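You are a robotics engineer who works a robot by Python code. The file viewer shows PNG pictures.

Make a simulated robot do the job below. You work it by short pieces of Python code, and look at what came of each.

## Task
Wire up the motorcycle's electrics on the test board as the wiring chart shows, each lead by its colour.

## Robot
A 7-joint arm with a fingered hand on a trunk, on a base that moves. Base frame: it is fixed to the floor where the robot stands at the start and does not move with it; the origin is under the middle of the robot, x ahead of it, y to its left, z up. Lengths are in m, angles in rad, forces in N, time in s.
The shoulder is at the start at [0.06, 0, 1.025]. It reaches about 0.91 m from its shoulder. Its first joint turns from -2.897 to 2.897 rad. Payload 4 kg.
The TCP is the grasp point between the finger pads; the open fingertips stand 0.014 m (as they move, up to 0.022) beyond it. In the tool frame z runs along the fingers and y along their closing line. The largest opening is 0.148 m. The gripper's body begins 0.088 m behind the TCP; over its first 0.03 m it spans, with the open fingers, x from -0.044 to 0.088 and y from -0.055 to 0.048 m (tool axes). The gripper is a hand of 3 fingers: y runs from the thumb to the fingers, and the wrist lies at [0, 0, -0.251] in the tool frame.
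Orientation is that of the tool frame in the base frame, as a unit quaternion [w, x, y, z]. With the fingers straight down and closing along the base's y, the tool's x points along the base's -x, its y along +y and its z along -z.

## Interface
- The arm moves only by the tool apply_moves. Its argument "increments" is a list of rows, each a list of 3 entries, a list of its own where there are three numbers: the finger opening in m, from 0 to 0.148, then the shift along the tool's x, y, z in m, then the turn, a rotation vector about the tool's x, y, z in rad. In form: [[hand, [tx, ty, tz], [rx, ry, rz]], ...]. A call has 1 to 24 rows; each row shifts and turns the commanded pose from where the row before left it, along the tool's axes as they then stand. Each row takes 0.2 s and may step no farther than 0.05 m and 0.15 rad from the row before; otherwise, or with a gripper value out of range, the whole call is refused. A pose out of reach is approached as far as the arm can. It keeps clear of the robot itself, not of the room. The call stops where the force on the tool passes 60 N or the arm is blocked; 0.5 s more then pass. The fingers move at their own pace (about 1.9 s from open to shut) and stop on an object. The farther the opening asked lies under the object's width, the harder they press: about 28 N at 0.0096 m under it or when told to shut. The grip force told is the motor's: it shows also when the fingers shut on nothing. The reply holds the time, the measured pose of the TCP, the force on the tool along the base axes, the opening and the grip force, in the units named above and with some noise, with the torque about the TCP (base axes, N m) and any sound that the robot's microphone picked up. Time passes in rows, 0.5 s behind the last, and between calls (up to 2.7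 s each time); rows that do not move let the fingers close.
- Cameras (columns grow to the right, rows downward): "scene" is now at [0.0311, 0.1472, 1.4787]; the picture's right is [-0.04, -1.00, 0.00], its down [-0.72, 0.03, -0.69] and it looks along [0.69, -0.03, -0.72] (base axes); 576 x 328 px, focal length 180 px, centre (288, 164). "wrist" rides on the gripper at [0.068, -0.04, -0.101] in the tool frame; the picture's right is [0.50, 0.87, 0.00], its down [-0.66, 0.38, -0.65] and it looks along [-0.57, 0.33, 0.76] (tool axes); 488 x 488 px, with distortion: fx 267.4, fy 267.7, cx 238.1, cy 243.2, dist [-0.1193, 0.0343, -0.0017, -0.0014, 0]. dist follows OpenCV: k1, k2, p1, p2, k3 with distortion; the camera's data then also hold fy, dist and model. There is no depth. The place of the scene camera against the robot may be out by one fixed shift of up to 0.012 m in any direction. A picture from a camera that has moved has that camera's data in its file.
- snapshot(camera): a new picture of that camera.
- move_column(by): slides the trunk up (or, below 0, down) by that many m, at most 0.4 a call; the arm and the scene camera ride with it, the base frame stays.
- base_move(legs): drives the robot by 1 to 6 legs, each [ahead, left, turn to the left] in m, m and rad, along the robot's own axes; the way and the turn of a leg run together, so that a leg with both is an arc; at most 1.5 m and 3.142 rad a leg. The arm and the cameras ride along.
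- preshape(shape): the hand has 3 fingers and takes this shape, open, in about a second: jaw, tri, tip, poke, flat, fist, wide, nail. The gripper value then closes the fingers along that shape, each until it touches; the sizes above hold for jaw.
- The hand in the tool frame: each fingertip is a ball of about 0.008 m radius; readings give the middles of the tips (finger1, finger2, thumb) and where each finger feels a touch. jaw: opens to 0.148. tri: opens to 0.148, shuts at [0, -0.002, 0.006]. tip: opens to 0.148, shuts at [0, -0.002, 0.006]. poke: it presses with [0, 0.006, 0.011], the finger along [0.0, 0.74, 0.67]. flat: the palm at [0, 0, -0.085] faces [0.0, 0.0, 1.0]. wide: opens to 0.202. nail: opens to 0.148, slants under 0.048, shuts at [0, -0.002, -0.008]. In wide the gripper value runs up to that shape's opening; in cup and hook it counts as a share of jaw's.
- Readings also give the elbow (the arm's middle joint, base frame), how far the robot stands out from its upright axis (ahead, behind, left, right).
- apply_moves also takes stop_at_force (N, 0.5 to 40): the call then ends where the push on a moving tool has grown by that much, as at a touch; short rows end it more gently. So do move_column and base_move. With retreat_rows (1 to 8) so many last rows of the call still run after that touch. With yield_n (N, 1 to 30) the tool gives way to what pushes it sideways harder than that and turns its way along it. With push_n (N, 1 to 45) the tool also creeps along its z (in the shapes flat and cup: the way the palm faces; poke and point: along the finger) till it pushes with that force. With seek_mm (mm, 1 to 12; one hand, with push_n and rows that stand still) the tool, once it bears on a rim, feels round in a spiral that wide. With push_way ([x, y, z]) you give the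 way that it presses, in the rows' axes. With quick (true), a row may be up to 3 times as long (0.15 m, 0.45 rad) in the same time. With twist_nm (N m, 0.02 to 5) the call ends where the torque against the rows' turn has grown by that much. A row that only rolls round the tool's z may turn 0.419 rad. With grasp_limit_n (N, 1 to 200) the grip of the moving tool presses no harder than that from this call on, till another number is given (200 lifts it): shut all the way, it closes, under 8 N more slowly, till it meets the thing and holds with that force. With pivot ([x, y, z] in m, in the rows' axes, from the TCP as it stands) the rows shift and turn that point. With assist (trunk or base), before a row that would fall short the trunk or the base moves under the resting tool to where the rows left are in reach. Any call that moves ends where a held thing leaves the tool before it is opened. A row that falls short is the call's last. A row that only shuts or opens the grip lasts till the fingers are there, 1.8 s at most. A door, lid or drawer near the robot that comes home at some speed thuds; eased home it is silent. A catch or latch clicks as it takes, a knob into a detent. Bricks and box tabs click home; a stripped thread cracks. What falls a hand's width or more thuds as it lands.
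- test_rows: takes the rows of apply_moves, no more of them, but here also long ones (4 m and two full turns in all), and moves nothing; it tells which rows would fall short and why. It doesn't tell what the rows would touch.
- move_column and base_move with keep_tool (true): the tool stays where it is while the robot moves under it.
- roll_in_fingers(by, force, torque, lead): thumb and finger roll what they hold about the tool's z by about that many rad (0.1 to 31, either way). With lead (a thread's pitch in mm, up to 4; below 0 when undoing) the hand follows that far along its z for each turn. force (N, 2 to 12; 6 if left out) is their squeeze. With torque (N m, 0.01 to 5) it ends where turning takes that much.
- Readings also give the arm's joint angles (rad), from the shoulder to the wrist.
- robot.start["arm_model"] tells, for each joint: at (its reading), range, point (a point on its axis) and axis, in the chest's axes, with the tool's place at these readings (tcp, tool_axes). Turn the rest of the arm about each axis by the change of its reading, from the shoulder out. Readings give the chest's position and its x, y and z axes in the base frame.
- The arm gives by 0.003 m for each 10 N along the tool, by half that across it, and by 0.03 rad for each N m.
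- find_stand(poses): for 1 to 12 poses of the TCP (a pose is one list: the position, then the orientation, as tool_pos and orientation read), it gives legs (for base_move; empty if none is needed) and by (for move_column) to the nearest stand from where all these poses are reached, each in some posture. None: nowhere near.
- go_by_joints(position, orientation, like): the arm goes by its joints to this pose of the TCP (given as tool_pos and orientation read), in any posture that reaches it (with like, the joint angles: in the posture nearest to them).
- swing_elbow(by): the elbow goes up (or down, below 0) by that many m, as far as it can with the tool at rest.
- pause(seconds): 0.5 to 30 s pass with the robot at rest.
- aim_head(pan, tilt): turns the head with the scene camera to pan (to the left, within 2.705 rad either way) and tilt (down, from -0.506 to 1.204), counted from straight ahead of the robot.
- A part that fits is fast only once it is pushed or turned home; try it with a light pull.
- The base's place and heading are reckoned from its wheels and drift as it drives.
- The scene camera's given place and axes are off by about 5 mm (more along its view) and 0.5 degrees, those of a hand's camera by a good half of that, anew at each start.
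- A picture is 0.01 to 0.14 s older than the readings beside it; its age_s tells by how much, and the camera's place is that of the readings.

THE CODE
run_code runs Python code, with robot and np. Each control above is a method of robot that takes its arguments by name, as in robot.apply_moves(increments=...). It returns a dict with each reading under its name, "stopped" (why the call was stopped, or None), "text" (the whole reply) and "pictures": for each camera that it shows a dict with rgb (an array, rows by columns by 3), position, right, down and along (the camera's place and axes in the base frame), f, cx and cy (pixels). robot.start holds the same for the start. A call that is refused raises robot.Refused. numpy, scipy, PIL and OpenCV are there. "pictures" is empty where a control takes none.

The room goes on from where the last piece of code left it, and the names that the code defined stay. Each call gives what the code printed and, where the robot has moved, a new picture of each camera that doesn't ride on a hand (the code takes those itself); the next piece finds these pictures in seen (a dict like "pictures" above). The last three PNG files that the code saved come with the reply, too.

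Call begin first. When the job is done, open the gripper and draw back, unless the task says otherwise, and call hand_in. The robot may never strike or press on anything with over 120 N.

Request:
begin()

```text
The code runs in /workdir/runs/start0.
time: 0.0
tool_pos: [0.3171, -0.1492, 1.1306]
orientation: [0.001, -0.001, 1.0, 0.0]
force: [-0.7, -0.9, -0.1]
moment: [0.01, 0.0, -0.04]
gripper_width: 0.148
finger_force: 0.1
shape: jaw
fingertips: [[0.0713, 0.0411, 0.0068], [-0.071, 0.0414, 0.0059], [-0.0003, -0.0817, 0.0064]]
joint angles: [0.054, -0.209, -0.382, 1.817, -0.079, 1.518, -1.997]
elbow: [0.0235, -0.0078, 1.3606]
trunk travel left (down, up): [-0.46, 0.13]
robot x, y, heading: [0.0012, 0.0003, -0.002]
stands out: [0.4, 0.285, 0.329, 0.261]
chest position: [-0.0, -0.0003, 1.0243]
chest axes: [[1.0, 0.0, 0.0], [0.0, 1.0, 0.0], [0.0, 0.0, 1.0]]
head pan, tilt: [-0.042, 0.805]
at 0 s; pictures: scene
```

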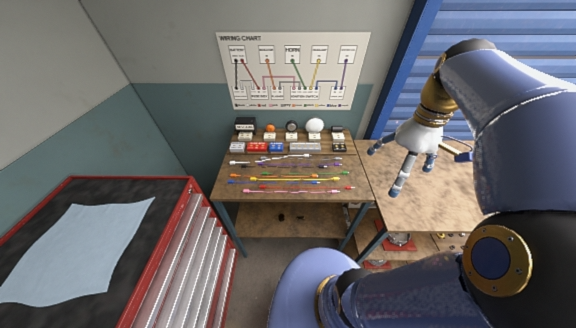

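```python
from PIL import Image
import cv2, json
print(robot.start.keys())
for k,v in robot.start.items():
    if k not in ('pictures','text'): print(k, v)
p=robot.start['pictures']['scene']
print({k:v for k,v in p.items() if k!='rgb'})
im=Image.fromarray(p['rgb']).crop((200,20,400,220)).resize((1000,1000),Image.LANCZOS); im.save('a.png')
w=robot.snapshot(camera='wrist')
print(w.keys()); print({k:v for k,v in w['pictures']['wrist'].items() if k!='rgb'})
Image.fromarray(w['pictures']['wrist']['rgb']).save('w.png')
```

```text
dict_keys(['stopped', 'text', 'time', 'tool_pos', 'orientation', 'force', 'moment', 'gripper_width', 'finger_force', 'shape', 'fingertips', 'joint angles', 'elbow', 'trunk travel left (down, up)', 'robot x, y, heading', 'stands out', 'chest position', 'chest axes', 'head pan, tilt', 'pictures', 'arm_model'])
stopped None
time 0.0
tool_pos [0.3171, -0.1492, 1.1306]
orientation [0.001, -0.001, 1.0, 0.0]
force [-0.7, -0.9, -0.1]
moment [0.01, 0.0, -0.04]
gripper_width 0.148
finger_force 0.1
shape jaw
fingertips [[0.0713, 0.0411, 0.0068], [-0.071, 0.0414, 0.0059], [-0.0003, -0.0817, 0.0064]]
joint angles [0.054, -0.209, -0.382, 1.817, -0.079, 1.518, -1.997]
elbow [0.0235, -0.0078, 1.3606]
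trunk travel left (down, up) [-0.46, 0.13]
robot x, y, heading [0.0012, 0.0003, -0.002]
stands out [0.4, 0.285, 0.329, 0.261]
chest position [-0.0, -0.0003, 1.0243]
chest axes [[1.0, 0.0, 0.0], [0.0, 1.0, 0.0], [0.0, 0.0, 1.0]]
head pan, tilt [-0.042, 0.805]
arm_model {'at': [0.05411, -0.20926, -0.38275, 1.81759, -0.07767, 1.51879, -1.99613], 'range': [[-2.86234, 2.86234], [-1.46608, 2.05949], [-2.56563, 2.56563], [0.03491, 2.56563], [-2.86234, 2.86234], [-2.00713, 2.00713], [-3.00197, 3.00197]], 'point': [[0.06, 0.0, -0.1617], [0.06, 0.0, 0.0002], [0.0391, 0.0011, 0.099], [0.0225, -0.0117, 0.3365], [0.1172, -0.0577, 0.3674], [0.3173, -0.1483, 0.356], [0.3173, -0.1483, 0.286]], 'axis': [[0.0, 0.0, -1.0], [0.0541, 0.9985, 0.0], [-0.2075, 0.0112, 0.9782], [0.415, 0.9065, 0.0776], [0.9097, -0.412, -0.0521], [0.4125, 0.9109, 0.0001], [0.0, 0.0001, -1.0]], 'slides': [False, False, False, False, False, False, False], 'tcp': [0.3173, -0.1482, 0.1053], 'tool_axes': [[-1.0, -0.0001, 0.0], [-0.0001, 1.0, 0.0001], [0.0, 0.0001, -1.0]]}
{'position': array([0.0311, 0.1472, 1.4787]), 'right': array([-0.0416, -0.9991,  0.    ]), 'down': array([-0.7203,  0.0299, -0.693 ]), 'along': array([ 0.6924, -0.0288, -0.721 ]), 'f': 180.3, 'cx': 288.0, 'cy': 164.0, 'age_s': 0.036}
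dict_keys(['stopped', 'text', 'taken', 'pictures'])
{'position': array([ 0.2486, -0.1882,  1.231 ]), 'right': array([-0.5001,  0.866 ,  0.0012]), 'down': array([0.6548, 0.3773, 0.6549]), 'along': array([ 0.5667,  0.3283, -0.7557]), 'f': 267.4, 'cx': 238.1, 'cy': 243.2, 'fy': 267.7, 'dist': array([-0.1193,  0.0343, -0.0017, -0.0014,  0.    ]), 'model': 'radial', 'age_s': 0.039}
at 0 s; pictures: a.png, w.png
```

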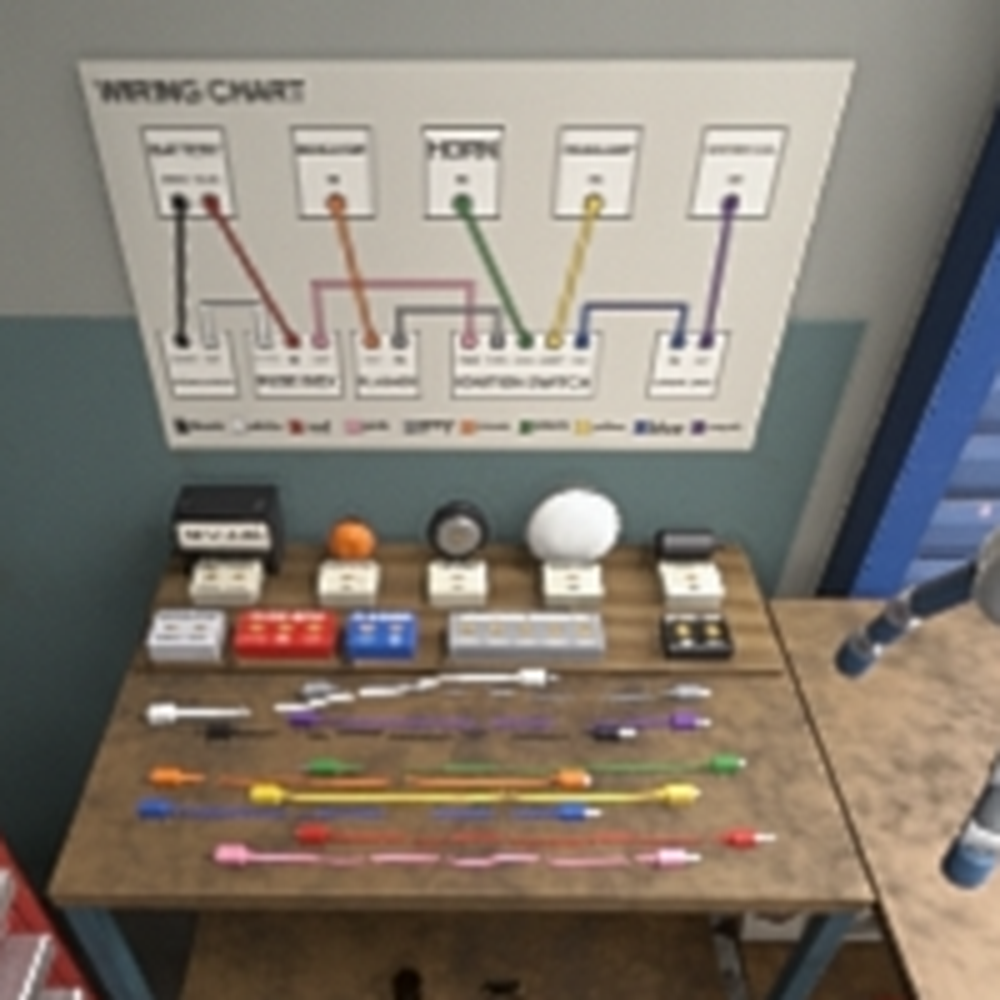

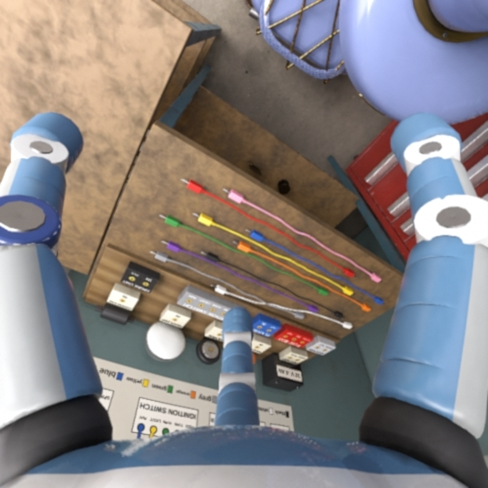

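```python
import os
from scipy.spatial.transform import Rotation as Rot
np.set_printoptions(precision=4, suppress=True, linewidth=160)
def q2R(q): return Rot.from_quat([q[1],q[2],q[3],q[0]]).as_matrix()
def R2q(R):
    q=Rot.from_matrix(R).as_quat(); return [float(q[3]),float(q[0]),float(q[1]),float(q[2])]
def camR(c):
    M=np.stack([c['right'],c['down'],c['along']],1).astype(float)
    u,s,vt=np.linalg.svd(M); return u@vt
def camK(c): return np.array([[c['f'],0,c['cx']],[0,c.get('fy',c['f']),c['cy']],[0,0,1.]])
def camD(c): return np.array(c.get('dist',np.zeros(5)),float)
def ray(c,uv):
    n=cv2.undistortPointsIter(np.array([[uv]],float),camK(c),camD(c),None,None,(3,50,1e-9))[0,0]
    d=camR(c)@np.array([n[0],n[1],1.]); return np.array(c['position'],float), d/np.linalg.norm(d)
def proj(c,P):
    P=np.atleast_2d(np.array(P,float))
    Q=(P-c['position'])@camR(c)
    return cv2.projectPoints(Q,np.zeros(3),np.zeros(3),camK(c),camD(c))[0][:,0,:]
def onz(c,uv,z):
    o,d=ray(c,uv); return o+d*(z-o[2])/d[2]
def tri(obs):
    A=np.zeros((3,3));b=np.zeros(3);rs=[]
    for c,uv in obs:
        o,d=ray(c,uv);M=np.eye(3)-np.outer(d,d);A+=M;b+=M@o;rs.append((o,M))
    P=np.linalg.solve(A,b); return P,[float(np.linalg.norm(M@(P-o))) for o,M in rs]
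s0=robot.start['pictures']['scene']; w0=w['pictures']['wrist']
for nm,a,b in [('red R',(200+742/5,20+838/5),(195,187)),('pink L',(200+232/5,20+854/5),(374,277)),('white L',(200+162/5,20+713/5),(347,325)),('corner',(200+873/5,20+900/5),(155,122)),('green R',(200+727/5,20+765/5),(171,221))]:
    print(nm,tri([(s0,a),(w0,b)]))
```

```text
red R (array([ 0.4838, -0.1379,  0.8352]), [0.00870425342858467, 0.008704253428584764])
pink L (array([0.4841, 0.3053, 0.8397]), [0.006857396358697974, 0.006857396358698073])
white L (array([0.6561, 0.3942, 0.8419]), [0.005358810413357307, 0.005358810413357422])
corner (array([ 0.4153, -0.231 ,  0.8363]), [0.010441712876122928, 0.010441712876123001])
green R (array([ 0.5746, -0.1484,  0.829 ]), [0.007380346144688904, 0.007380346144688973])
at 0 s; pictures: none, as the robot has not moved
```

```python
S=dict(robot.start); G=[0.148]
def upd(r):
    global S
    S=r; return r
def pose(): return np.array(S['tool_pos'],float), q2R(S['orientation'])
def brief(r=None):
    r=r or S
    print('t',r['time'],'pos',r['tool_pos'],'F',r['force'],'M',r['moment'],'w',r['gripper_width'],'ff',r['finger_force'],'stop',r['stopped'])
def grip(g,n=1,**kw):
    G[0]=g
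    return upd(robot.apply_moves(increments=[[g,[0,0,0],[0,0,0]]]*n,**kw))
for sh in ['jaw','tri','tip','nail']:
    upd(robot.preshape(shape=sh)); print(sh)
    for g in [0.08,0.05,0.04,0.03,0.02,0.014,0.008,0.0]:
        r=grip(g); print(g,r['gripper_width'],r['finger_force'],r['fingertips'])
print(r['text'])
```

```text
jaw
0.08 0.0793 0.1 [[0.0414, 0.0234, 0.006], [-0.0414, 0.0234, 0.0064], [0.0003, -0.0481, 0.0059]]
0.05 0.0483 0.1 [[0.0287, 0.015, 0.0058], [-0.0277, 0.0163, 0.0055], [0.0002, -0.0319, 0.0053]]
0.04 0.0394 0.1 [[0.0183, 0.0113, 0.0039], [-0.0195, 0.0105, 0.0039], [0.0, -0.0247, 0.003]]
0.03 0.0281 0.1 [[0.0183, 0.0111, 0.0063], [-0.0177, 0.0114, 0.0059], [0.0002, -0.0206, 0.006]]
0.02 0.0188 0.0 [[0.0092, 0.0053, 0.0028], [-0.0092, 0.0048, 0.003], [0.0004, -0.0132, 0.0043]]
0.014 0.0129 0.0 [[0.0079, 0.0047, 0.0028], [-0.0079, 0.0043, 0.0031], [-0.0002, -0.0112, 0.004]]
0.008 0.0075 0.1 [[0.0094, 0.0043, 0.005], [-0.008, 0.0051, 0.005], [0.0001, -0.0107, 0.0057]]
0.0 0.0003 27.9 [[0.0047, 0.0037, 0.0049], [-0.0051, 0.0038, 0.0059], [0.0001, -0.0045, 0.0055]]
tri
0.08 0.0795 0.0 [[0.0403, 0.0231, 0.0061], [-0.0406, 0.0227, 0.0061], [0.0003, -0.0484, 0.0056]]
0.05 0.0476 0.0 [[0.0234, 0.0149, 0.0042], [-0.0242, 0.0136, 0.0057], [-0.0007, -0.0295, 0.0052]]
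0.04 0.0388 0.0 [[0.023, 0.0132, 0.0049], [-0.0231, 0.0131, 0.0051], [0.0004, -0.027, 0.0067]]
0.03 0.0293 0.0 [[0.0149, 0.0092, 0.0043], [-0.0146, 0.009, 0.0049], [0.0003, -0.0199, 0.0038]]
0.02 0.019 0.0 [[0.0089, 0.0048, 0.0031], [-0.009, 0.0053, 0.0036], [0.0004, -0.0142, 0.003]]
0.014 0.0148 0.1 [[0.0078, 0.0034, 0.0027], [-0.0079, 0.0036, 0.0032], [-0.0001, -0.0115, 0.0037]]
0.008 0.0086 0.1 [[0.0078, 0.0034, 0.0044], [-0.006, 0.0042, 0.0043], [0.0004, -0.0089, 0.0055]]
0.0 0.0001 28.1 [[0.0065, 0.0042, 0.0048], [-0.0062, 0.0036, 0.0045], [-0.0001, -0.0063, 0.0051]]
tip
0.08 0.0784 0.1 [[0.0401, 0.0229, 0.0058], [-0.0408, 0.0245, 0.0067], [0.0004, -0.0485, 0.0061]]
0.05 0.0492 0.1 [[0.0273, 0.0156, 0.0046], [-0.027, 0.0147, 0.0054], [-0.0002, -0.0325, 0.0058]]
0.04 0.0375 0.0 [[0.0204, 0.0118, 0.0054], [-0.0202, 0.0124, 0.0046], [-0.0002, -0.0266, 0.0048]]
0.03 0.0306 0.1 [[0.0193, 0.0104, 0.0052], [-0.0192, 0.0112, 0.0051], [0.0001, -0.0228, 0.0061]]
0.02 0.0186 0.1 [[0.0106, 0.0055, 0.0025], [-0.0079, 0.0048, 0.0019], [-0.0001, -0.0126, 0.0025]]
0.014 0.0136 0.1 [[0.012, 0.0072, 0.0043], [-0.0119, 0.0065, 0.0049], [0.0005, -0.0149, 0.006]]
0.008 0.0091 0.1 [[0.0091, 0.0053, 0.0048], [-0.0082, 0.0047, 0.0052], [0.0002, -0.0105, 0.0056]]
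0.0 0.0 27.5 [[0.0065, 0.004, 0.0055], [-0.0051, 0.0034, 0.0048], [-0.0007, -0.0064, 0.0044]]
nail
0.08 0.0714 0.1 [[0.0332, 0.02, 0.0049], [-0.0349, 0.019, 0.0045], [-0.0001, -0.044, 0.0047]]
0.05 0.0503 0.0 [[0.0283, 0.0165, -0.0071], [-0.0278, 0.0161, -0.0068], [-0.0004, -0.0323, -0.0056]]
0.04 0.0396 0.0 [[0.0231, 0.0142, -0.0089], [-0.0239, 0.0141, -0.0075], [0.0001, -0.0284, -0.0083]]
0.03 0.0276 0.2 [[0.0181, 0.0109, -0.0087], [-0.0172, 0.0102, -0.0087], [0.0001, -0.022, -0.0082]]
0.02 0.019 0.1 [[0.0149, 0.0088, -0.0083], [-0.0148, 0.0086, -0.0084], [0.0, -0.0186, -0.0076]]
0.014 0.0125 0.0 [[0.0103, 0.0064, -0.0099], [-0.0099, 0.0068, -0.0102], [0.0008, -0.0129, -0.0091]]
0.008 0.0077 0.1 [[0.0099, 0.0064, -0.0078], [-0.0098, 0.0064, -0.008], [0.0002, -0.0121, -0.0086]]
0.0 0.0 28.0 [[0.0051, 0.004, -0.0079], [-0.0049, 0.0039, -0.0091], [0.0003, -0.0046, -0.009]]
time: 41.8
tool_pos: [0.3171, -0.1491, 1.1306]
orientation: [0.001, -0.001, 1.0, 0.0]
force: [1.2, 0.0, -0.4]
mean force: [0.06, 0.25, -0.02]
moment: [0.01, 0.02, -0.03]
gripper_width: 0.0
finger_force: 28.0
shape: nail
fingertips: [[0.0051, 0.004, -0.0079], [-0.0049, 0.0039, -0.0091], [0.0003, -0.0046, -0.009]]
joint angles: [0.054, -0.209, -0.382, 1.817, -0.079, 1.518, -1.997]
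elbow: [0.023, -0.0128, 1.3612]
joints allow a turn about the tool's z of: [5.061, -1.047]
trunk travel left (down, up): [-0.46, 0.13]
robot x, y, heading: [0.0012, 0.0003, -0.002]
stands out: [0.375, 0.285, 0.329, 0.261]
chest position: [-0.0, -0.0003, 1.0243]
chest axes: [[1.0, 0.0, 0.0], [0.0, 1.0, 0.0], [0.0, 0.0, 1.0]]
head pan, tilt: [-0.042, 0.805]
at 42 s; pictures: scene
```

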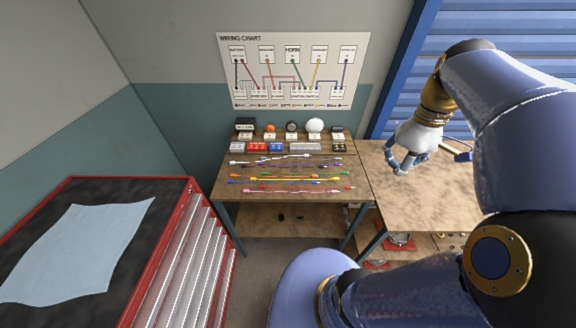

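```python
def Rx(a): return Rot.from_rotvec([np.radians(a),0,0]).as_matrix()
def Ry(a): return Rot.from_rotvec([0,np.radians(a),0]).as_matrix()
def Rz(a): return Rot.from_rotvec([0,0,np.radians(a)]).as_matrix()
RD=np.diag([-1.,1,-1])
def mkrows(p0,R0,P,R,g,step=0.04,rstep=0.12):
    rv=Rot.from_matrix(R0.T@R).as_rotvec(); d=np.array(P,float)-p0
    n=max(1,int(np.ceil(max(np.linalg.norm(d)/step,np.linalg.norm(rv)/rstep))))
    rows=[]
    for i in range(n):
        Ri=R0@Rot.from_rotvec(rv*i/n).as_matrix()
        rows.append([float(g),[float(x) for x in Ri.T@d/n],[float(x) for x in rv/n]])
    return rows
def test(P,R):
    p0,R0=pose(); r=robot.test_rows(increments=mkrows(p0,R0,P,R,G[0],0.08,0.25)[:24]); return r['text']
def move(P,R=None,g=None,step=0.04,rstep=0.12,quiet=False,**kw):
    p0,R0=pose()
    if R is None: R=R0
    if g is not None: G[0]=g
    rows=mkrows(p0,R0,P,R,G[0],step,rstep)
    for i in range(0,len(rows),24):
        r=upd(robot.apply_moves(increments=rows[i:i+24],**kw))
        if r['stopped']: break
    p1,R1=pose(); e=np.linalg.norm(p1-P); ea=np.linalg.norm(Rot.from_matrix(R1.T@R).as_rotvec())
    if not quiet or r['stopped'] or e>0.004: print('move',np.round(P,4),'err %.4f %.3f'%(e,ea),'F',r['force'],'w',r['gripper_width'],r['finger_force'],'stop',r['stopped'])
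    return r
PICS={}
def snap(name=None,cam='wrist'):
    c=robot.snapshot(camera=cam)['pictures'][cam]
    c=dict(c); c['tp'],c['tR']=pose()
    if name: PICS[name]=c
    return c
def show(c,fn='w.png',sc=2,rot=False,box=None):
    im=Image.fromarray(c['rgb'])
    if box: im=im.crop(box)
    im=im.resize((int(im.width*sc),int(im.height*sc)),Image.BICUBIC)
    if rot: im=im.rotate(180)
    im.save(fn)
upd(robot.preshape(shape='jaw')); G[0]=0.148
R=Ry(-40)@Rz(-30)@RD
print(test([0.62,0.0,1.15],R))
print(onz(s0,(200+170/5,20+447/5),0.9))
for uv in [(200+170/5,20+447/5),(200+80/5,20+62/5),(200+853/5,20+60/5),(200+755/5,20+447/5)]:
    o,d=ray(s0,uv); print(o+d*(0.95-o[0])/d[0])
print(onz(s0,(200+740/5,20+545/5),0.84))
```

```text
every row is in reach
fingertips at the last pose, as now bent (base frame): [[0.594, 0.07, 1.117], [0.686, 0.0, 1.196], [0.593, -0.07, 1.118]]
[1.0762 0.4431 0.9   ]
[0.95   0.4074 0.9699]
[0.95   0.4064 1.3186]
[ 0.95   -0.2419  1.3152]
[ 0.95   -0.2497  0.9546]
[ 0.9225 -0.2526  0.84  ]
at 43 s; pictures: scene
```

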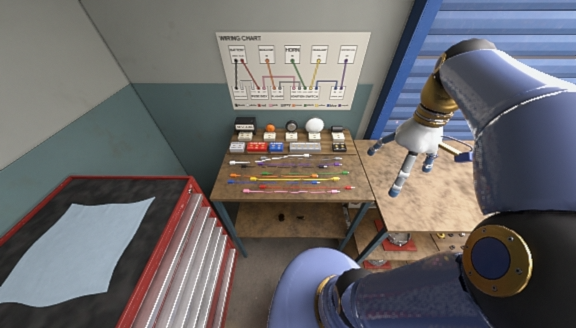

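```python
upd(robot.preshape(shape='wide')); G[0]=0.2
move([0.66,0.06,1.13],R)
c=snap('chart1'); show(c,'w1.png',2,True)
move([0.72,0.22,1.08],R)
c=snap('chart2'); show(c,'w2.png',2,True)
move([0.72,-0.04,1.08],R)
c=snap('chart3'); show(c,'w3.png',2,True)
print(S['text'])
```

```text
move [0.66 0.06 1.13] err 0.0011 0.010 F [1.2, -0.5, 0.0] w 0.198 0.0 stop None
move [0.72 0.22 1.08] err 0.0013 0.009 F [-0.8, 0.3, -0.7] w 0.198 0.2 stop None
move [ 0.72 -0.04  1.08] err 0.0035 0.005 F [0.0, -0.9, -0.3] w 0.198 0.2 stop None
time: 49.9
tool_pos: [0.7182, -0.0414, 1.0773]
orientation: [0.332, 0.244, 0.907, 0.09]
force: [0.0, -0.9, -0.3]
moment: [0.0, 0.0, -0.05]
gripper_width: 0.198
finger_force: 0.2
shape: wide
fingertips: [[0.0949, 0.0553, -0.0106], [-0.0929, 0.0544, -0.0108], [0.0004, -0.1072, -0.0124]]
joint angles: [0.12, 0.436, 0.051, 1.386, 0.056, 0.62, -1.159]
elbow: [0.233, -0.0202, 1.3144]
joints allow a turn about the tool's z of: [4.712, -2.443]
trunk travel left (down, up): [-0.46, 0.13]
robot x, y, heading: [0.0012, 0.0003, -0.002]
stands out: [0.804, 0.285, 0.329, 0.261]
chest position: [-0.0, -0.0002, 1.0243]
chest axes: [[1.0, 0.0001, 0.0], [-0.0001, 1.0, -0.0001], [0.0, 0.0001, 1.0]]
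head pan, tilt: [-0.042, 0.805]
at 50 s; pictures: scene, w1.png, w2.png, w3.png
```

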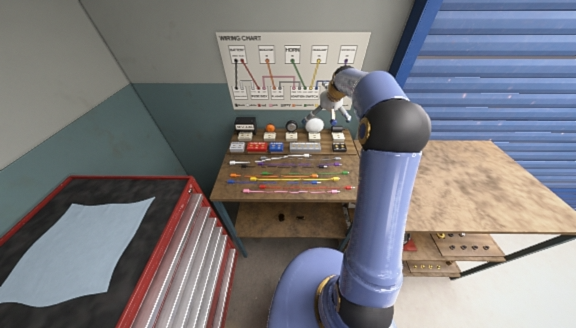

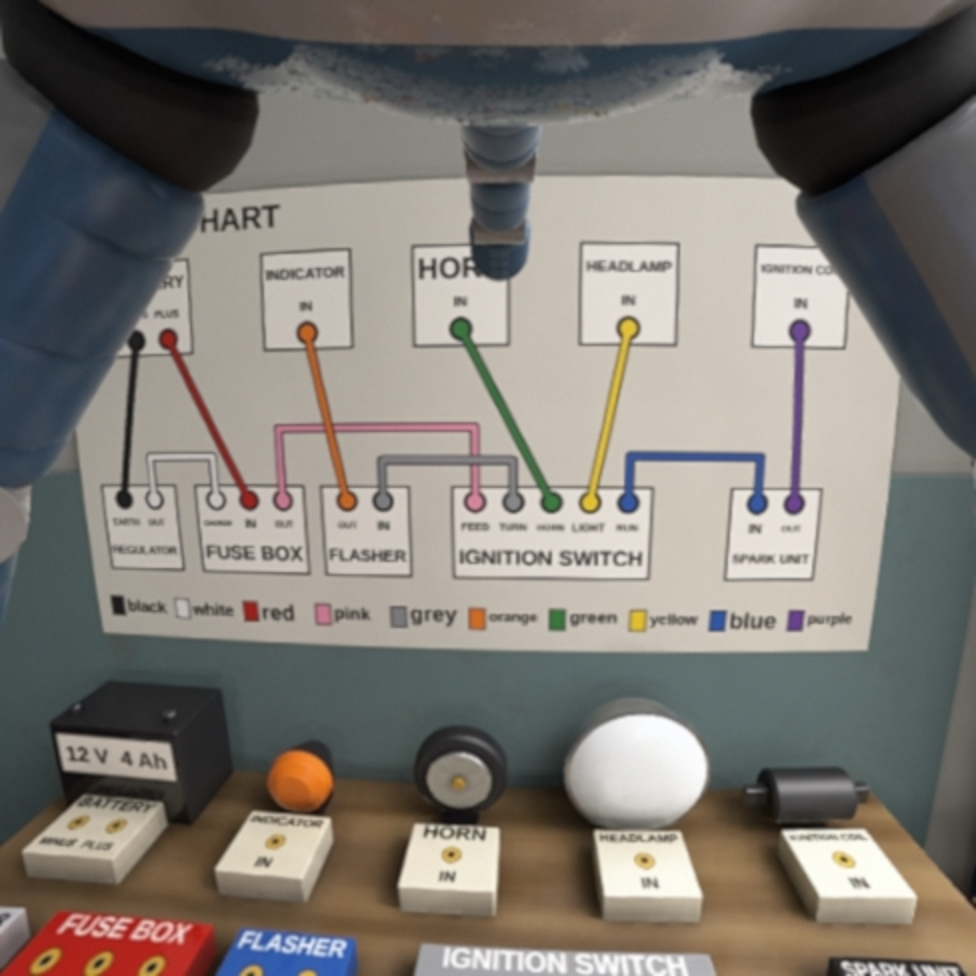

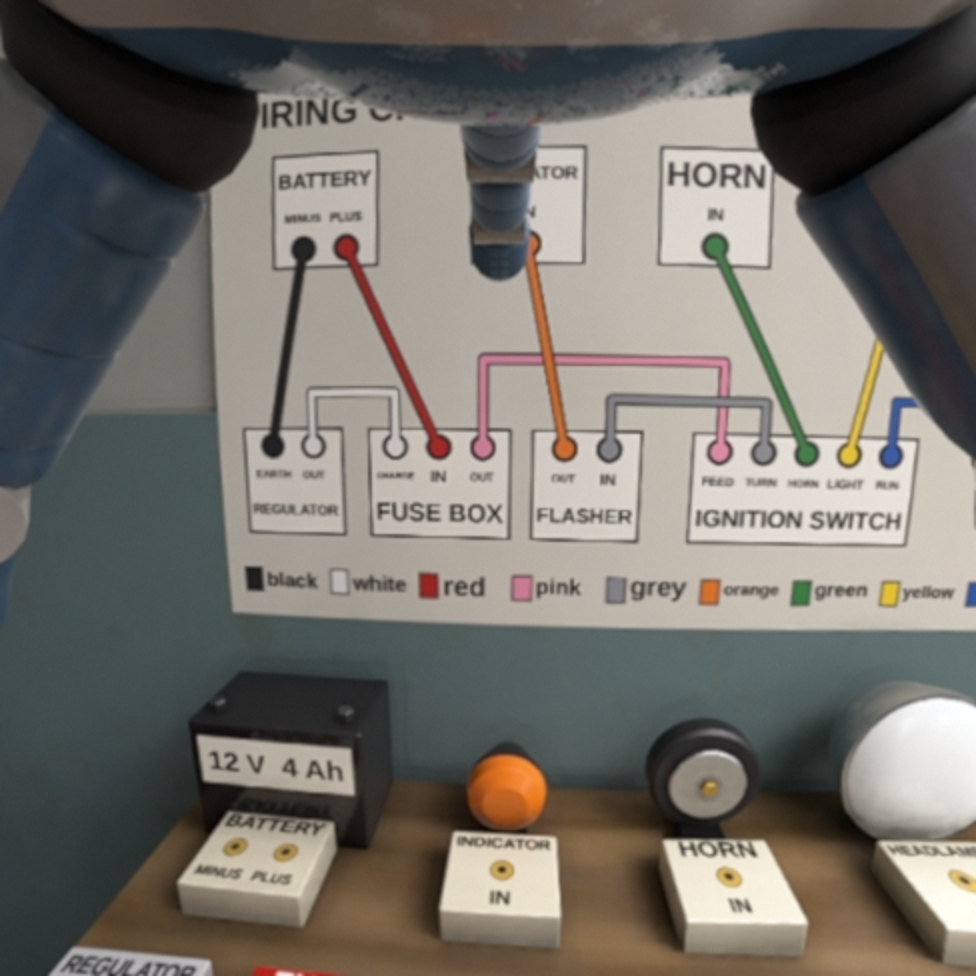

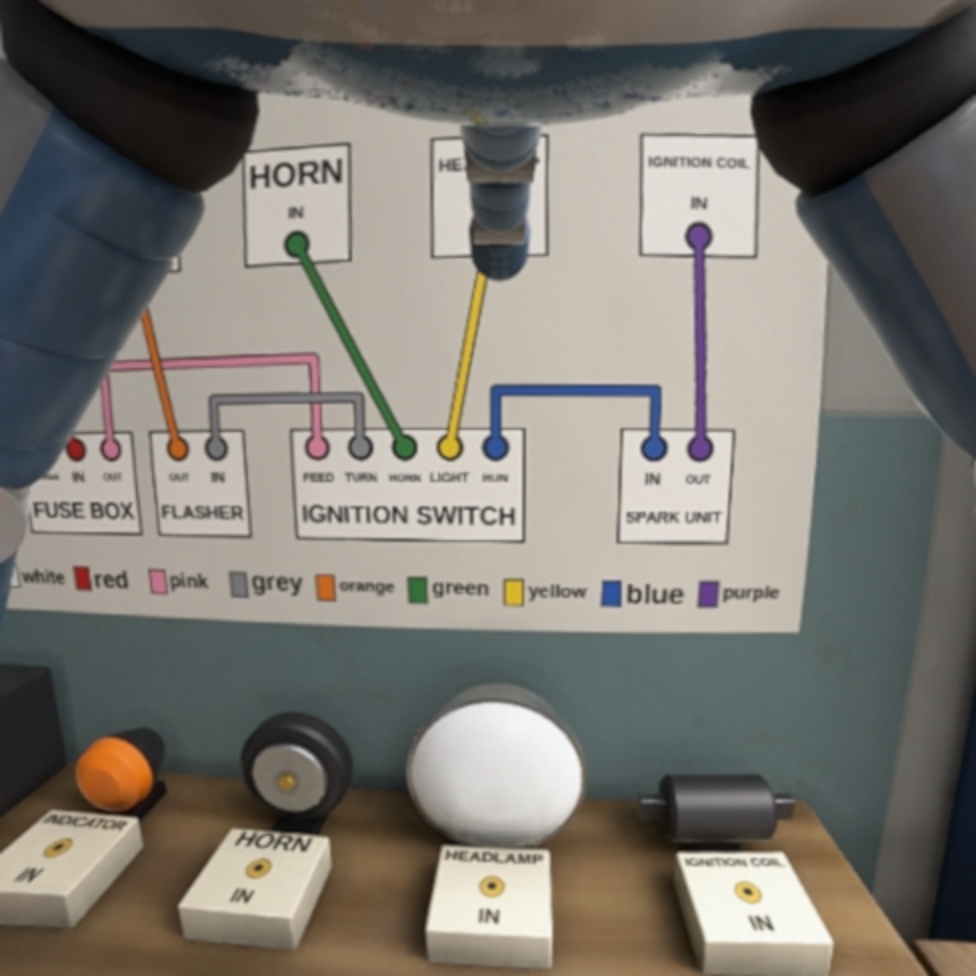

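```python
R=Ry(10)@Rz(-30)@RD
for i,y in enumerate([-0.08,0.1,0.28]):
    print(test([0.72,y,0.98],R))
    move([0.72,y,0.98],R); upd(robot.pause(seconds=0.5))
    c=snap('b%d'%i); show(c,'w%d.png'%i,2,True)
```

```text
would fall short: row 3, 4 (row 3: the arm is stretched; short by 0.016 m and 0.14 rad; no clear posture reaches the last pose from here; it does with the base 0.2 m ahead and 0.0 to the left; with assist the robot looks for a place from which the rows are in reach)
fingertips at the last pose, as now bent (base frame): [[0.67, 0.017, 1.001], [0.83, -0.078, 0.972], [0.672, -0.171, 1.002]]
move [ 0.72 -0.08  0.98] err 0.0435 0.364 F [-0.7, -0.9, -1.3] w 0.1981 0.1 stop None
would fall short: row 1, 2, 3 (row 1: the arm is stretched; short by 0.051 m and 0.105 rad; no clear posture reaches the last pose from here; it does with the base 0.2 m ahead and 0.0 to the left; it does with the tool turned by [0.14, -0.506, -0.017] rad about the base axes; with assist the robot looks for a place from which the rows are in reach)
fingertips at the last pose, as now bent (base frame): [[0.665, 0.196, 1.002], [0.825, 0.101, 0.973], [0.666, 0.007, 1.003]]
move [0.72 0.1  0.98] err 0.1622 0.355 F [0.4, -0.6, 0.7] w 0.1981 0.1 stop None
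would fall short: row 1, 2, 3, 4, 5 (row 1: the arm is stretched; short by 0.057 m and 0.052 rad; no clear posture reaches the last pose from here; it does with the base 0.2 m ahead and 0.0 to the left; with assist the robot looks for a place from which the rows are in reach)
fingertips at the last pose, as now bent (base frame): [[0.666, 0.377, 1.004], [0.826, 0.283, 0.974], [0.668, 0.188, 1.005]]
move [0.72 0.28 0.98] err 0.3297 0.346 F [-0.4, 0.0, 0.2] w 0.1981 0.0 stop None
at 54 s; pictures: scene, w0.png, w1.png, w2.png
```

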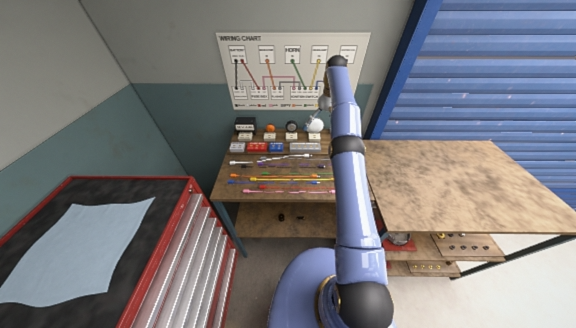

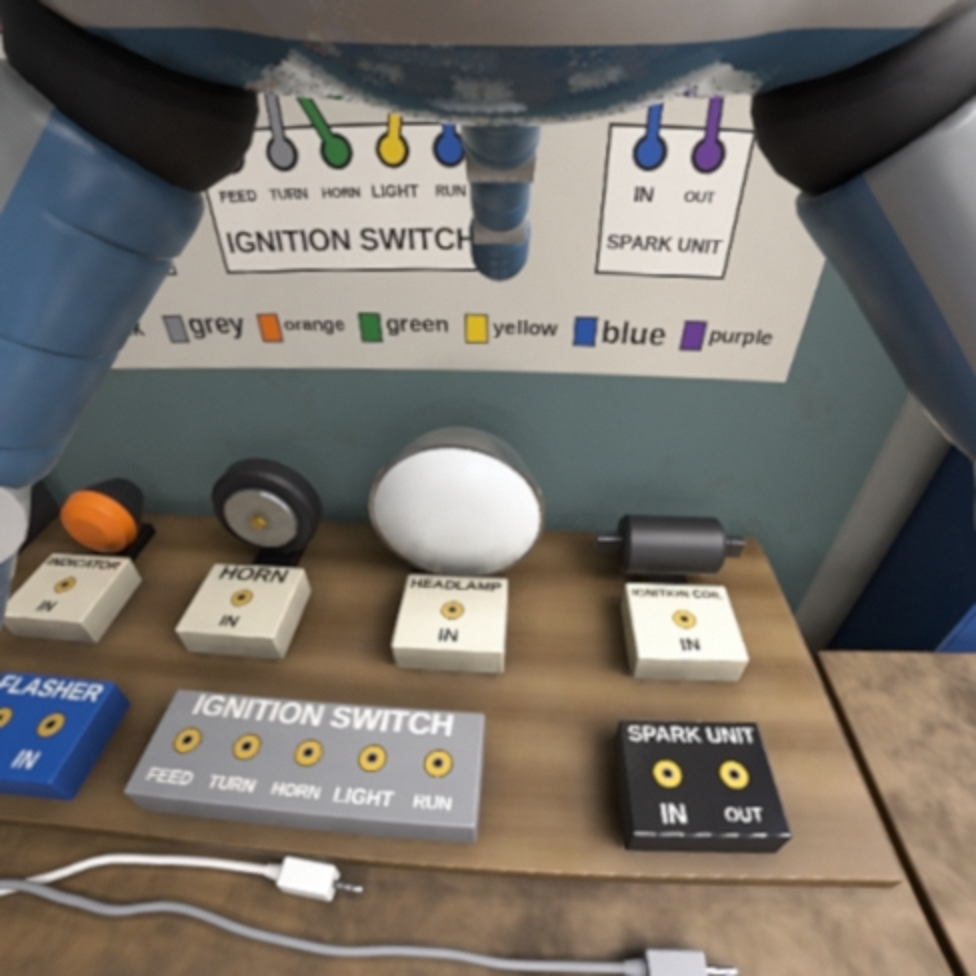

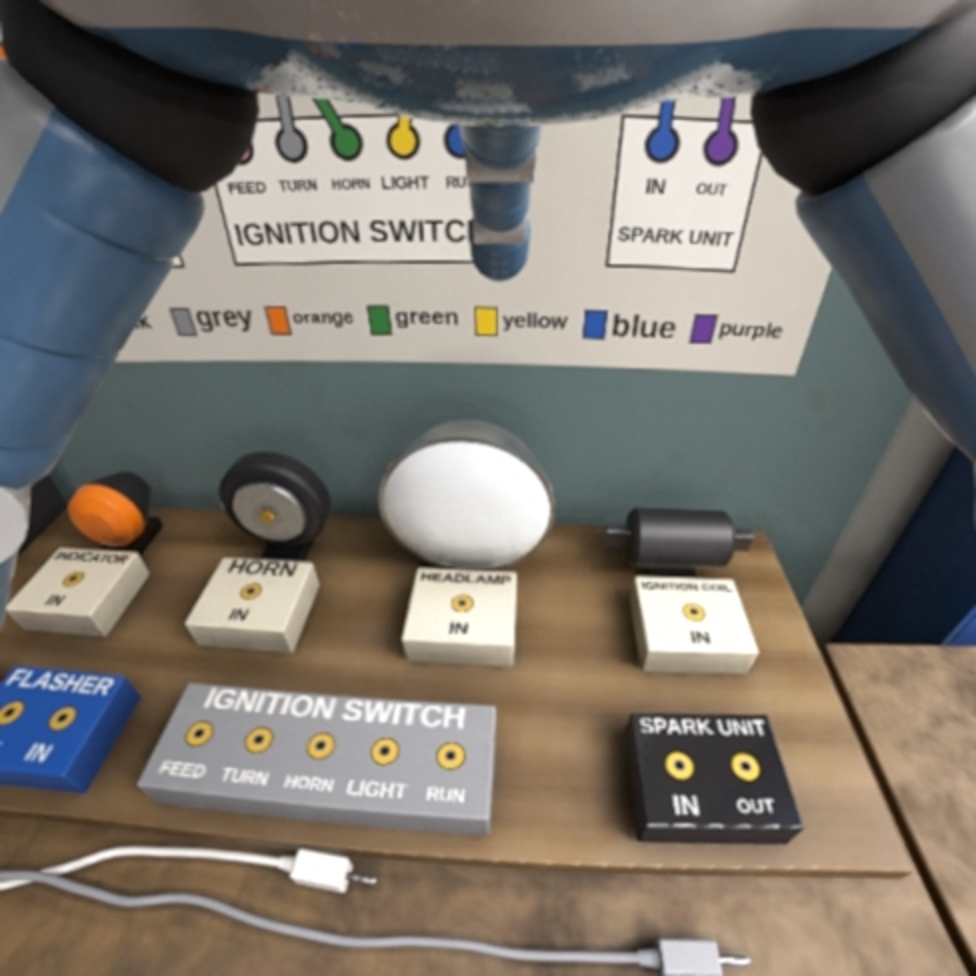

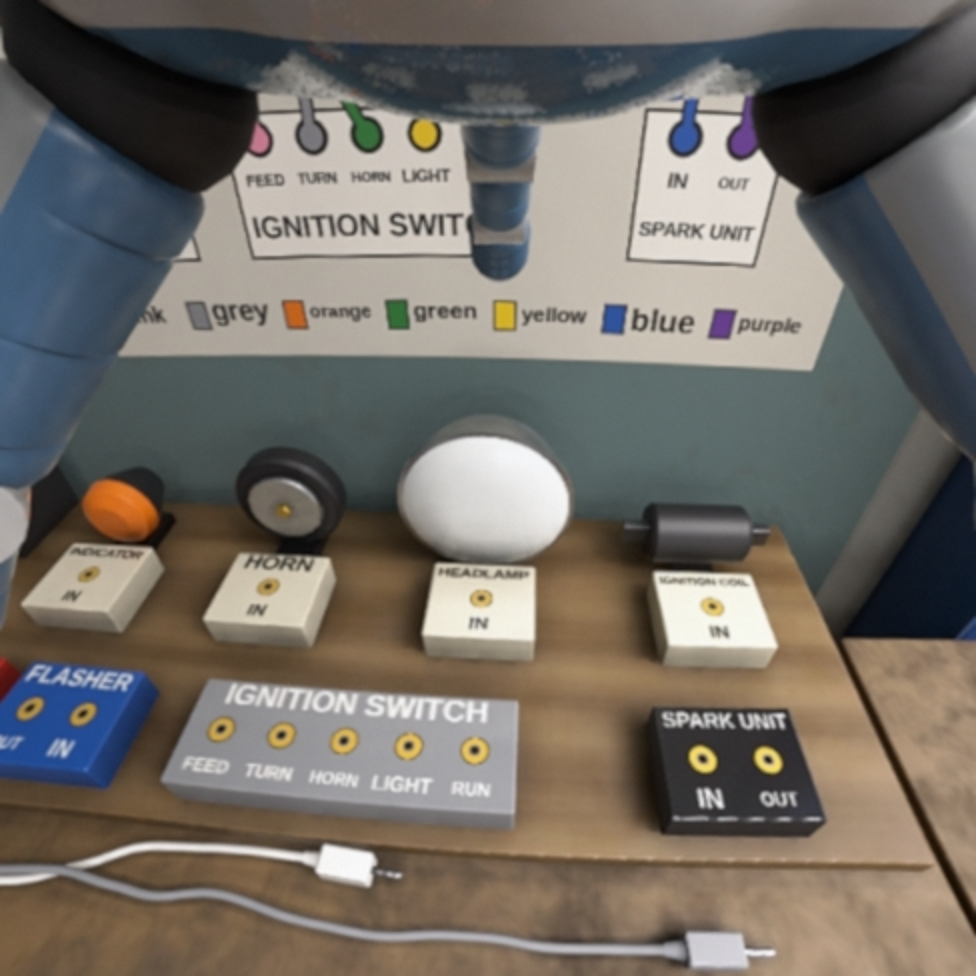

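```python
print(S['text'])
R=Rz(-30)@RD
move([0.45,-0.15,1.05],R)
r=upd(robot.aim_head(pan=0.0,tilt=1.15)); 
c=snap('floor','scene'); show(c,'a.png',2.5)
print({k:v for k,v in c.items() if k!='rgb'})
```

```text
time: 53.9
tool_pos: [0.7217, -0.0473, 1.0167]
orientation: [0.083, 0.259, 0.962, 0.023]
force: [-0.4, 0.9, 0.4]
mean force: [0.03, -0.15, 0.03]
moment: [0.04, 0.0, 0.0]
gripper_width: 0.1981
finger_force: 0.0
shape: wide
fingertips: [[0.0949, 0.0553, -0.0106], [-0.0929, 0.0544, -0.0108], [0.0003, -0.108, -0.0135]]
joint angles: [0.079, 1.084, 0.019, 0.243, -0.005, 1.644, -1.115]
elbow: [0.3735, -0.0241, 1.1508]
trunk travel left (down, up): [-0.46, 0.13]
robot x, y, heading: [0.0012, 0.0003, -0.002]
stands out: [0.836, 0.285, 0.329, 0.261]
chest position: [0.0006, -0.0002, 1.0252]
chest axes: [[1.0, 0.0, -0.0001], [0.0, 1.0, -0.0001], [0.0001, 0.0001, 1.0]]
head pan, tilt: [-0.042, 0.805]
move [ 0.45 -0.15  1.05] err 0.0035 0.000 F [-0.2, -0.3, 0.0] w 0.1981 0.1 stop None
{'position': array([0.0061, 0.1509, 1.4508]), 'right': array([-0.001, -1.   ,  0.   ]), 'down': array([-0.9125,  0.0009, -0.4091]), 'along': array([ 0.4091, -0.0004, -0.9125]), 'f': 180.3, 'cx': 288.0, 'cy': 164.0, 'age_s': 0.021, 'tp': array([ 0.45  , -0.1468,  1.0514]), 'tR': array([[-0.8659,  0.5003, -0.0024],
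       [ 0.5003,  0.8659, -0.0014],
       [ 0.0014, -0.0024, -1.    ]])}
at 57 s; pictures: scene, a.png
```

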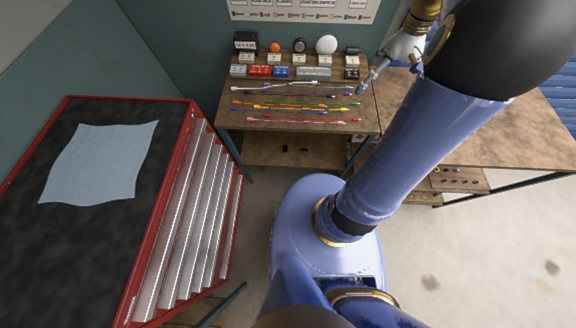

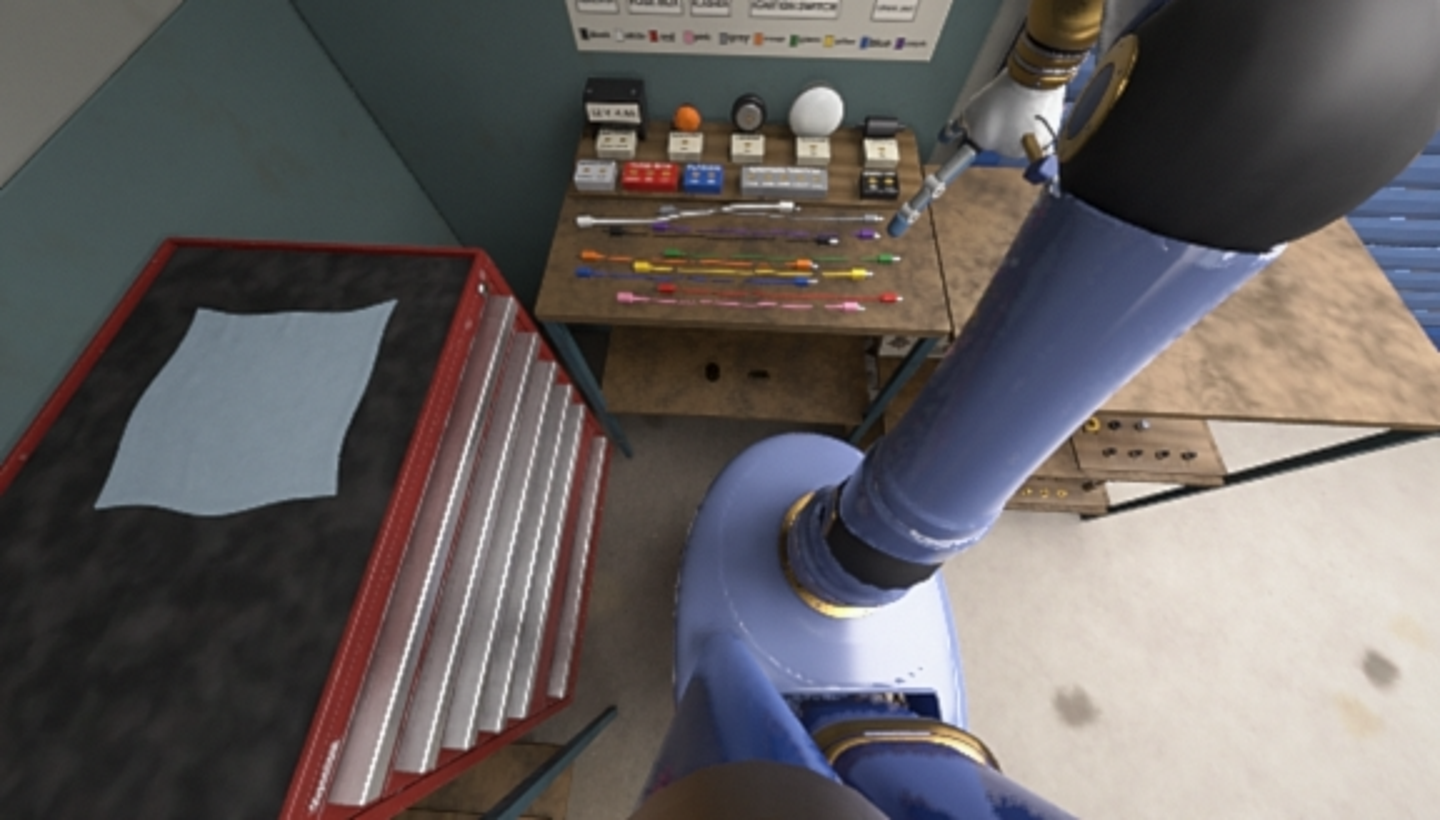

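```python
AM=robot.start['arm_model']
AP=np.array(AM['point']);AA=np.array(AM['axis']);AA/=np.linalg.norm(AA,axis=1)[:,None];AQ=np.array(AM['at']);ARG=np.array(AM['range'])
AT=np.array(AM['tcp']);ATR=np.array(AM['tool_axes']).T
def fk(q):
    R=np.eye(3);t=np.zeros(3);pts=[];axs=[]
    for i in range(7):
        pts.append(R@AP[i]+t);axs.append(R@AA[i])
        Ri=Rot.from_rotvec(AA[i]*(q[i]-AQ[i])).as_matrix()
        t=R@(AP[i]-Ri@AP[i])+t;R=R@Ri
    return R@AT+t,R@ATR,np.array(pts),np.array(axs)
p,Rm,_,_=fk(S['joint angles']); print(p+S['chest position'],S['tool_pos'],Rm-pose()[1])
print(test([0.2,-0.2,1.1],RD))
upd(robot.preshape(shape='jaw')); G[0]=0.1
move([0.2,-0.2,1.1],RD)
print(S['text'])
c=snap('base'); show(c,'w.png',2,True)
```

```text
[ 0.4492 -0.1471  1.0501] [0.45, -0.1468, 1.0514] [[-0.0014 -0.0024 -0.0015]
 [-0.0024  0.0014 -0.0011]
 [ 0.0008 -0.0017  0.    ]]
every row is in reach
fingertips at the last pose, as now bent (base frame): [[0.103, -0.148, 1.11], [0.291, -0.149, 1.109], [0.198, -0.311, 1.112]]
move [ 0.2 -0.2  1.1] err 0.0042 0.006 F [-0.1, 0.5, -0.5] w 0.1004 0.1 stop None
time: 60.1
tool_pos: [0.1976, -0.2034, 1.0999]
orientation: [0.002, -0.001, 1.0, 0.002]
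force: [-0.1, 0.5, -0.5]
moment: [0.0, 0.02, 0.01]
gripper_width: 0.1004
finger_force: 0.1
shape: jaw
fingertips: [[0.0502, 0.0281, 0.0051], [-0.0499, 0.0286, 0.0054], [0.0001, -0.0583, 0.0063]]
joint angles: [0.449, -0.386, -0.372, 2.04, -0.133, 1.464, -2.354]
elbow: [-0.0321, 0.0272, 1.3481]
joints allow a turn about the tool's z of: [6.283, -0.873]
trunk travel left (down, up): [-0.46, 0.13]
robot x, y, heading: [0.0012, 0.0003, -0.002]
stands out: [0.272, 0.285, 0.329, 0.285]
chest position: [0.0004, 0.0003, 1.0227]
chest axes: [[1.0, 0.0, -0.0003], [0.0, 1.0, 0.0], [0.0003, 0.0, 1.0]]
head pan, tilt: [-0.002, 1.15]
at 60 s; pictures: scene, w.png
```

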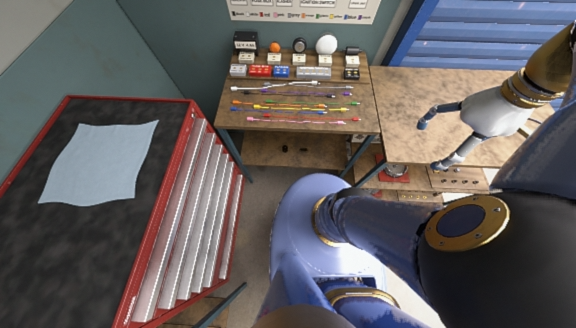

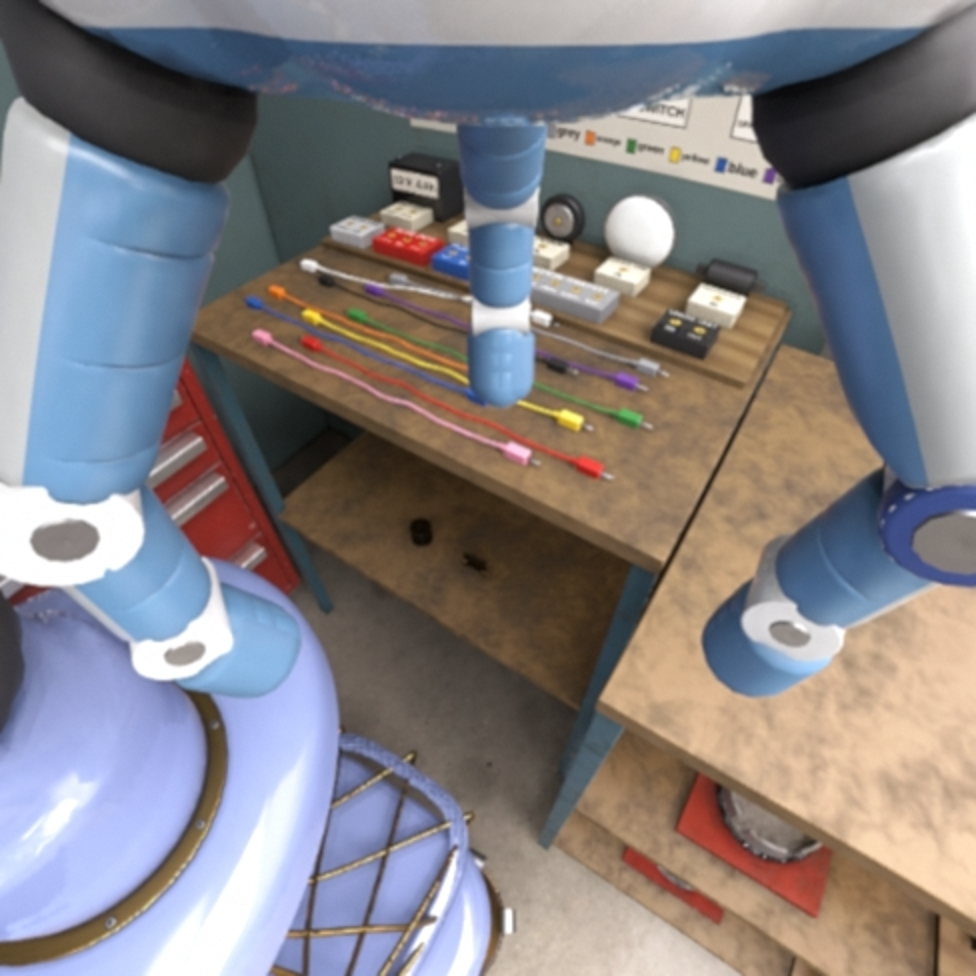

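```python
def un(u,v,sc=2): return (487.5-(u+0.5)/sc+0.0, 487.5-(v+0.5)/sc+0.0)
cb=PICS['base']; cf=PICS['floor']
print('side corner',onz(cb,un(598,706),0.83))
print('bench FR',tri([(cb,un(660,563)),(cf,(951/2.5,332/2.5)),(w0,(155,122))]))
print('bench FL',tri([(cb,un(192,330)),(cf,(536/2.5,317/2.5))]))
print('leg L',tri([(cb,un(328,610)),(cf,(630/2.5,456/2.5))]))
print('leg R',onz(cb,un(548,845),0))
print('cab',tri([(cb,un(300,585)),(cf,(610/2.5,440/2.5))]))
for z in [0.8,0.9,1.0]: print(onz(cf,(485/2.5,252/2.5),z),onz(cf,(320/2.5,819/2.5),z))
for z in [0.0,0.1,0.2]: print(onz(cf,(572/2.5,700/2.5),z),onz(cf,(610/2.5,440/2.5),z))
print('shelf',tri([(cb,un(280,518)),(cf,(603/2.5,412/2.5))]))
```

```text
side corner [ 0.2707 -0.2386  0.83  ]
bench FR (array([ 0.4199, -0.2354,  0.8168]), [0.004472189933690826, 0.011197933499667117, 0.006872666964610564])
bench FL (array([0.4746, 0.4714, 0.799 ]), [0.0017017562326903592, 0.0017017562326903945])
leg L (array([0.4733, 0.4499, 0.0105]), [0.009602611567603865, 0.009602611567603827])
leg R [ 0.2883 -0.259   0.    ]
cab (array([0.4682, 0.4854, 0.1357]), [0.024528800252759667, 0.02452880025275956])
[0.6234 0.5915 0.8   ] [-0.2058  0.601   0.8   ]
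[0.5285 0.5238 0.9   ] [-0.1733  0.5318  0.9   ]
[0.4337 0.4561 1.    ] [-0.1407  0.4627  1.    ]
[-0.2131  0.5563  0.    ] [0.5443 0.5271 0.    ]
[-0.198   0.5283  0.1   ] [0.5072 0.5012 0.1   ]
[-0.1829  0.5004  0.2   ] [0.4701 0.4753 0.2   ]
shelf (array([0.4688, 0.4509, 0.3874]), [0.007991675399404754, 0.00799167539940476])
at 60 s; pictures: none, as the robot has not moved
```

```python
r=upd(robot.base_move(legs=[[0,0.07,0],[0.11,0,0]])); print(r['text'])
upd(robot.aim_head(pan=0.0,tilt=0.95))
```

```text
time: 62.2
tool_pos: [0.3087, -0.1309, 1.099]
orientation: [0.0, 0.0, 1.0, 0.002]
force: [-0.5, 0.1, 0.0]
moment: [-0.02, 0.02, -0.01]
gripper_width: 0.1004
finger_force: 0.0
shape: jaw
fingertips: [[0.0502, 0.0281, 0.0051], [-0.0499, 0.0286, 0.0054], [0.0001, -0.0583, 0.0063]]
joint angles: [0.449, -0.382, -0.37, 2.039, -0.134, 1.466, -2.351]
elbow: [0.0816, 0.0992, 1.35]
trunk travel left (down, up): [-0.459, 0.131]
robot x, y, heading: [0.1127, 0.0702, -0.003]
stands out: [0.272, 0.35, 0.329, 0.298]
chest position: [0.1108, 0.0717, 1.0238]
chest axes: [[1.0, -0.0006, 0.0004], [0.0006, 1.0, 0.0], [-0.0004, 0.0, 1.0]]
head pan, tilt: [-0.002, 1.148]
at 63 s; pictures: scene
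```

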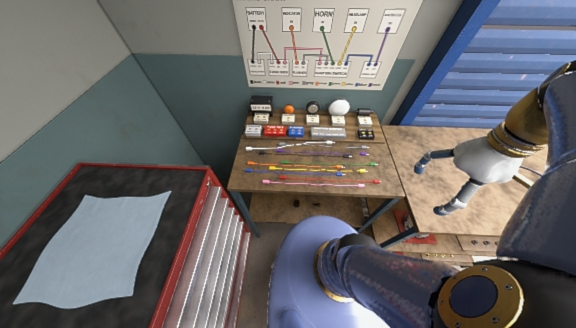

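```python
class Stop(Exception): pass
def go(P,R=None,**kw):
    if R is None: R=pose()[1]
    t=test(P,R)
    if not t.startswith('every row'): raise Stop(t)
    r=move(P,R,**kw)
    if r['stopped'] and not kw.get('stop_at_force'): raise Stop(r['stopped'])
    return r
upd(robot.preshape(shape='wide')); G[0]=0.2
R=Rz(-30)@RD
go([0.5,-0.1,1.05],R)
for i,y in enumerate([-0.1,0.0,0.1,0.2,0.3,0.37]):
    go([0.70,y,0.965],R); upd(robot.pause(seconds=0.6))
    c=snap('B%d'%i)
    if i in (0,2,4): show(c,'w%d.png'%i,2,True)
print(S['text'])
```

```text
move [ 0.5  -0.1   1.05] err 0.0011 0.009 F [-0.2, -0.4, 0.3] w 0.2004 0.0 stop None
move [ 0.7   -0.1    0.965] err 0.0041 0.005 F [0.3, -0.2, -0.4] w 0.2004 0.0 stop None
move [0.7   0.    0.965] err 0.0027 0.003 F [0.3, -0.5, -0.7] w 0.2004 0.0 stop None
move [0.7   0.1   0.965] err 0.0021 0.005 F [-0.3, -0.4, 0.0] w 0.2004 0.0 stop None
move [0.7   0.2   0.965] err 0.0017 0.004 F [-1.0, -0.4, 0.1] w 0.2004 0.1 stop None
move [0.7   0.3   0.965] err 0.0027 0.006 F [0.0, 1.9, 0.0] w 0.2004 0.1 stop None
move [0.7   0.37  0.965] err 0.0026 0.007 F [0.1, -0.2, -0.9] w 0.2004 0.1 stop None
time: 76.0
tool_pos: [0.7016, 0.3684, 0.964]
orientation: [-0.003, 0.257, 0.966, 0.001]
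force: [0.2, -0.6, -0.9]
mean force: [0.01, -0.34, -0.22]
moment: [-0.01, 0.02, -0.01]
gripper_width: 0.2004
finger_force: 0.2
shape: wide
fingertips: [[0.0951, 0.0557, -0.0112], [-0.0948, 0.0556, -0.0109], [-0.0002, -0.1073, -0.0125]]
joint angles: [-0.489, 0.876, 0.056, 0.799, -0.037, 1.466, -0.522]
elbow: [0.4197, 0.2039, 1.2094]
trunk travel left (down, up): [-0.459, 0.131]
robot x, y, heading: [0.1125, 0.0702, -0.003]
stands out: [0.71, 0.35, 0.407, 0.298]
chest position: [0.1111, 0.0719, 1.0238]
chest axes: [[1.0, -0.0006, -0.0001], [0.0006, 1.0, -0.0001], [0.0001, 0.0001, 1.0]]
head pan, tilt: [-0.002, 0.949]
at 76 s; pictures: scene, w0.png, w2.png, w4.png
```

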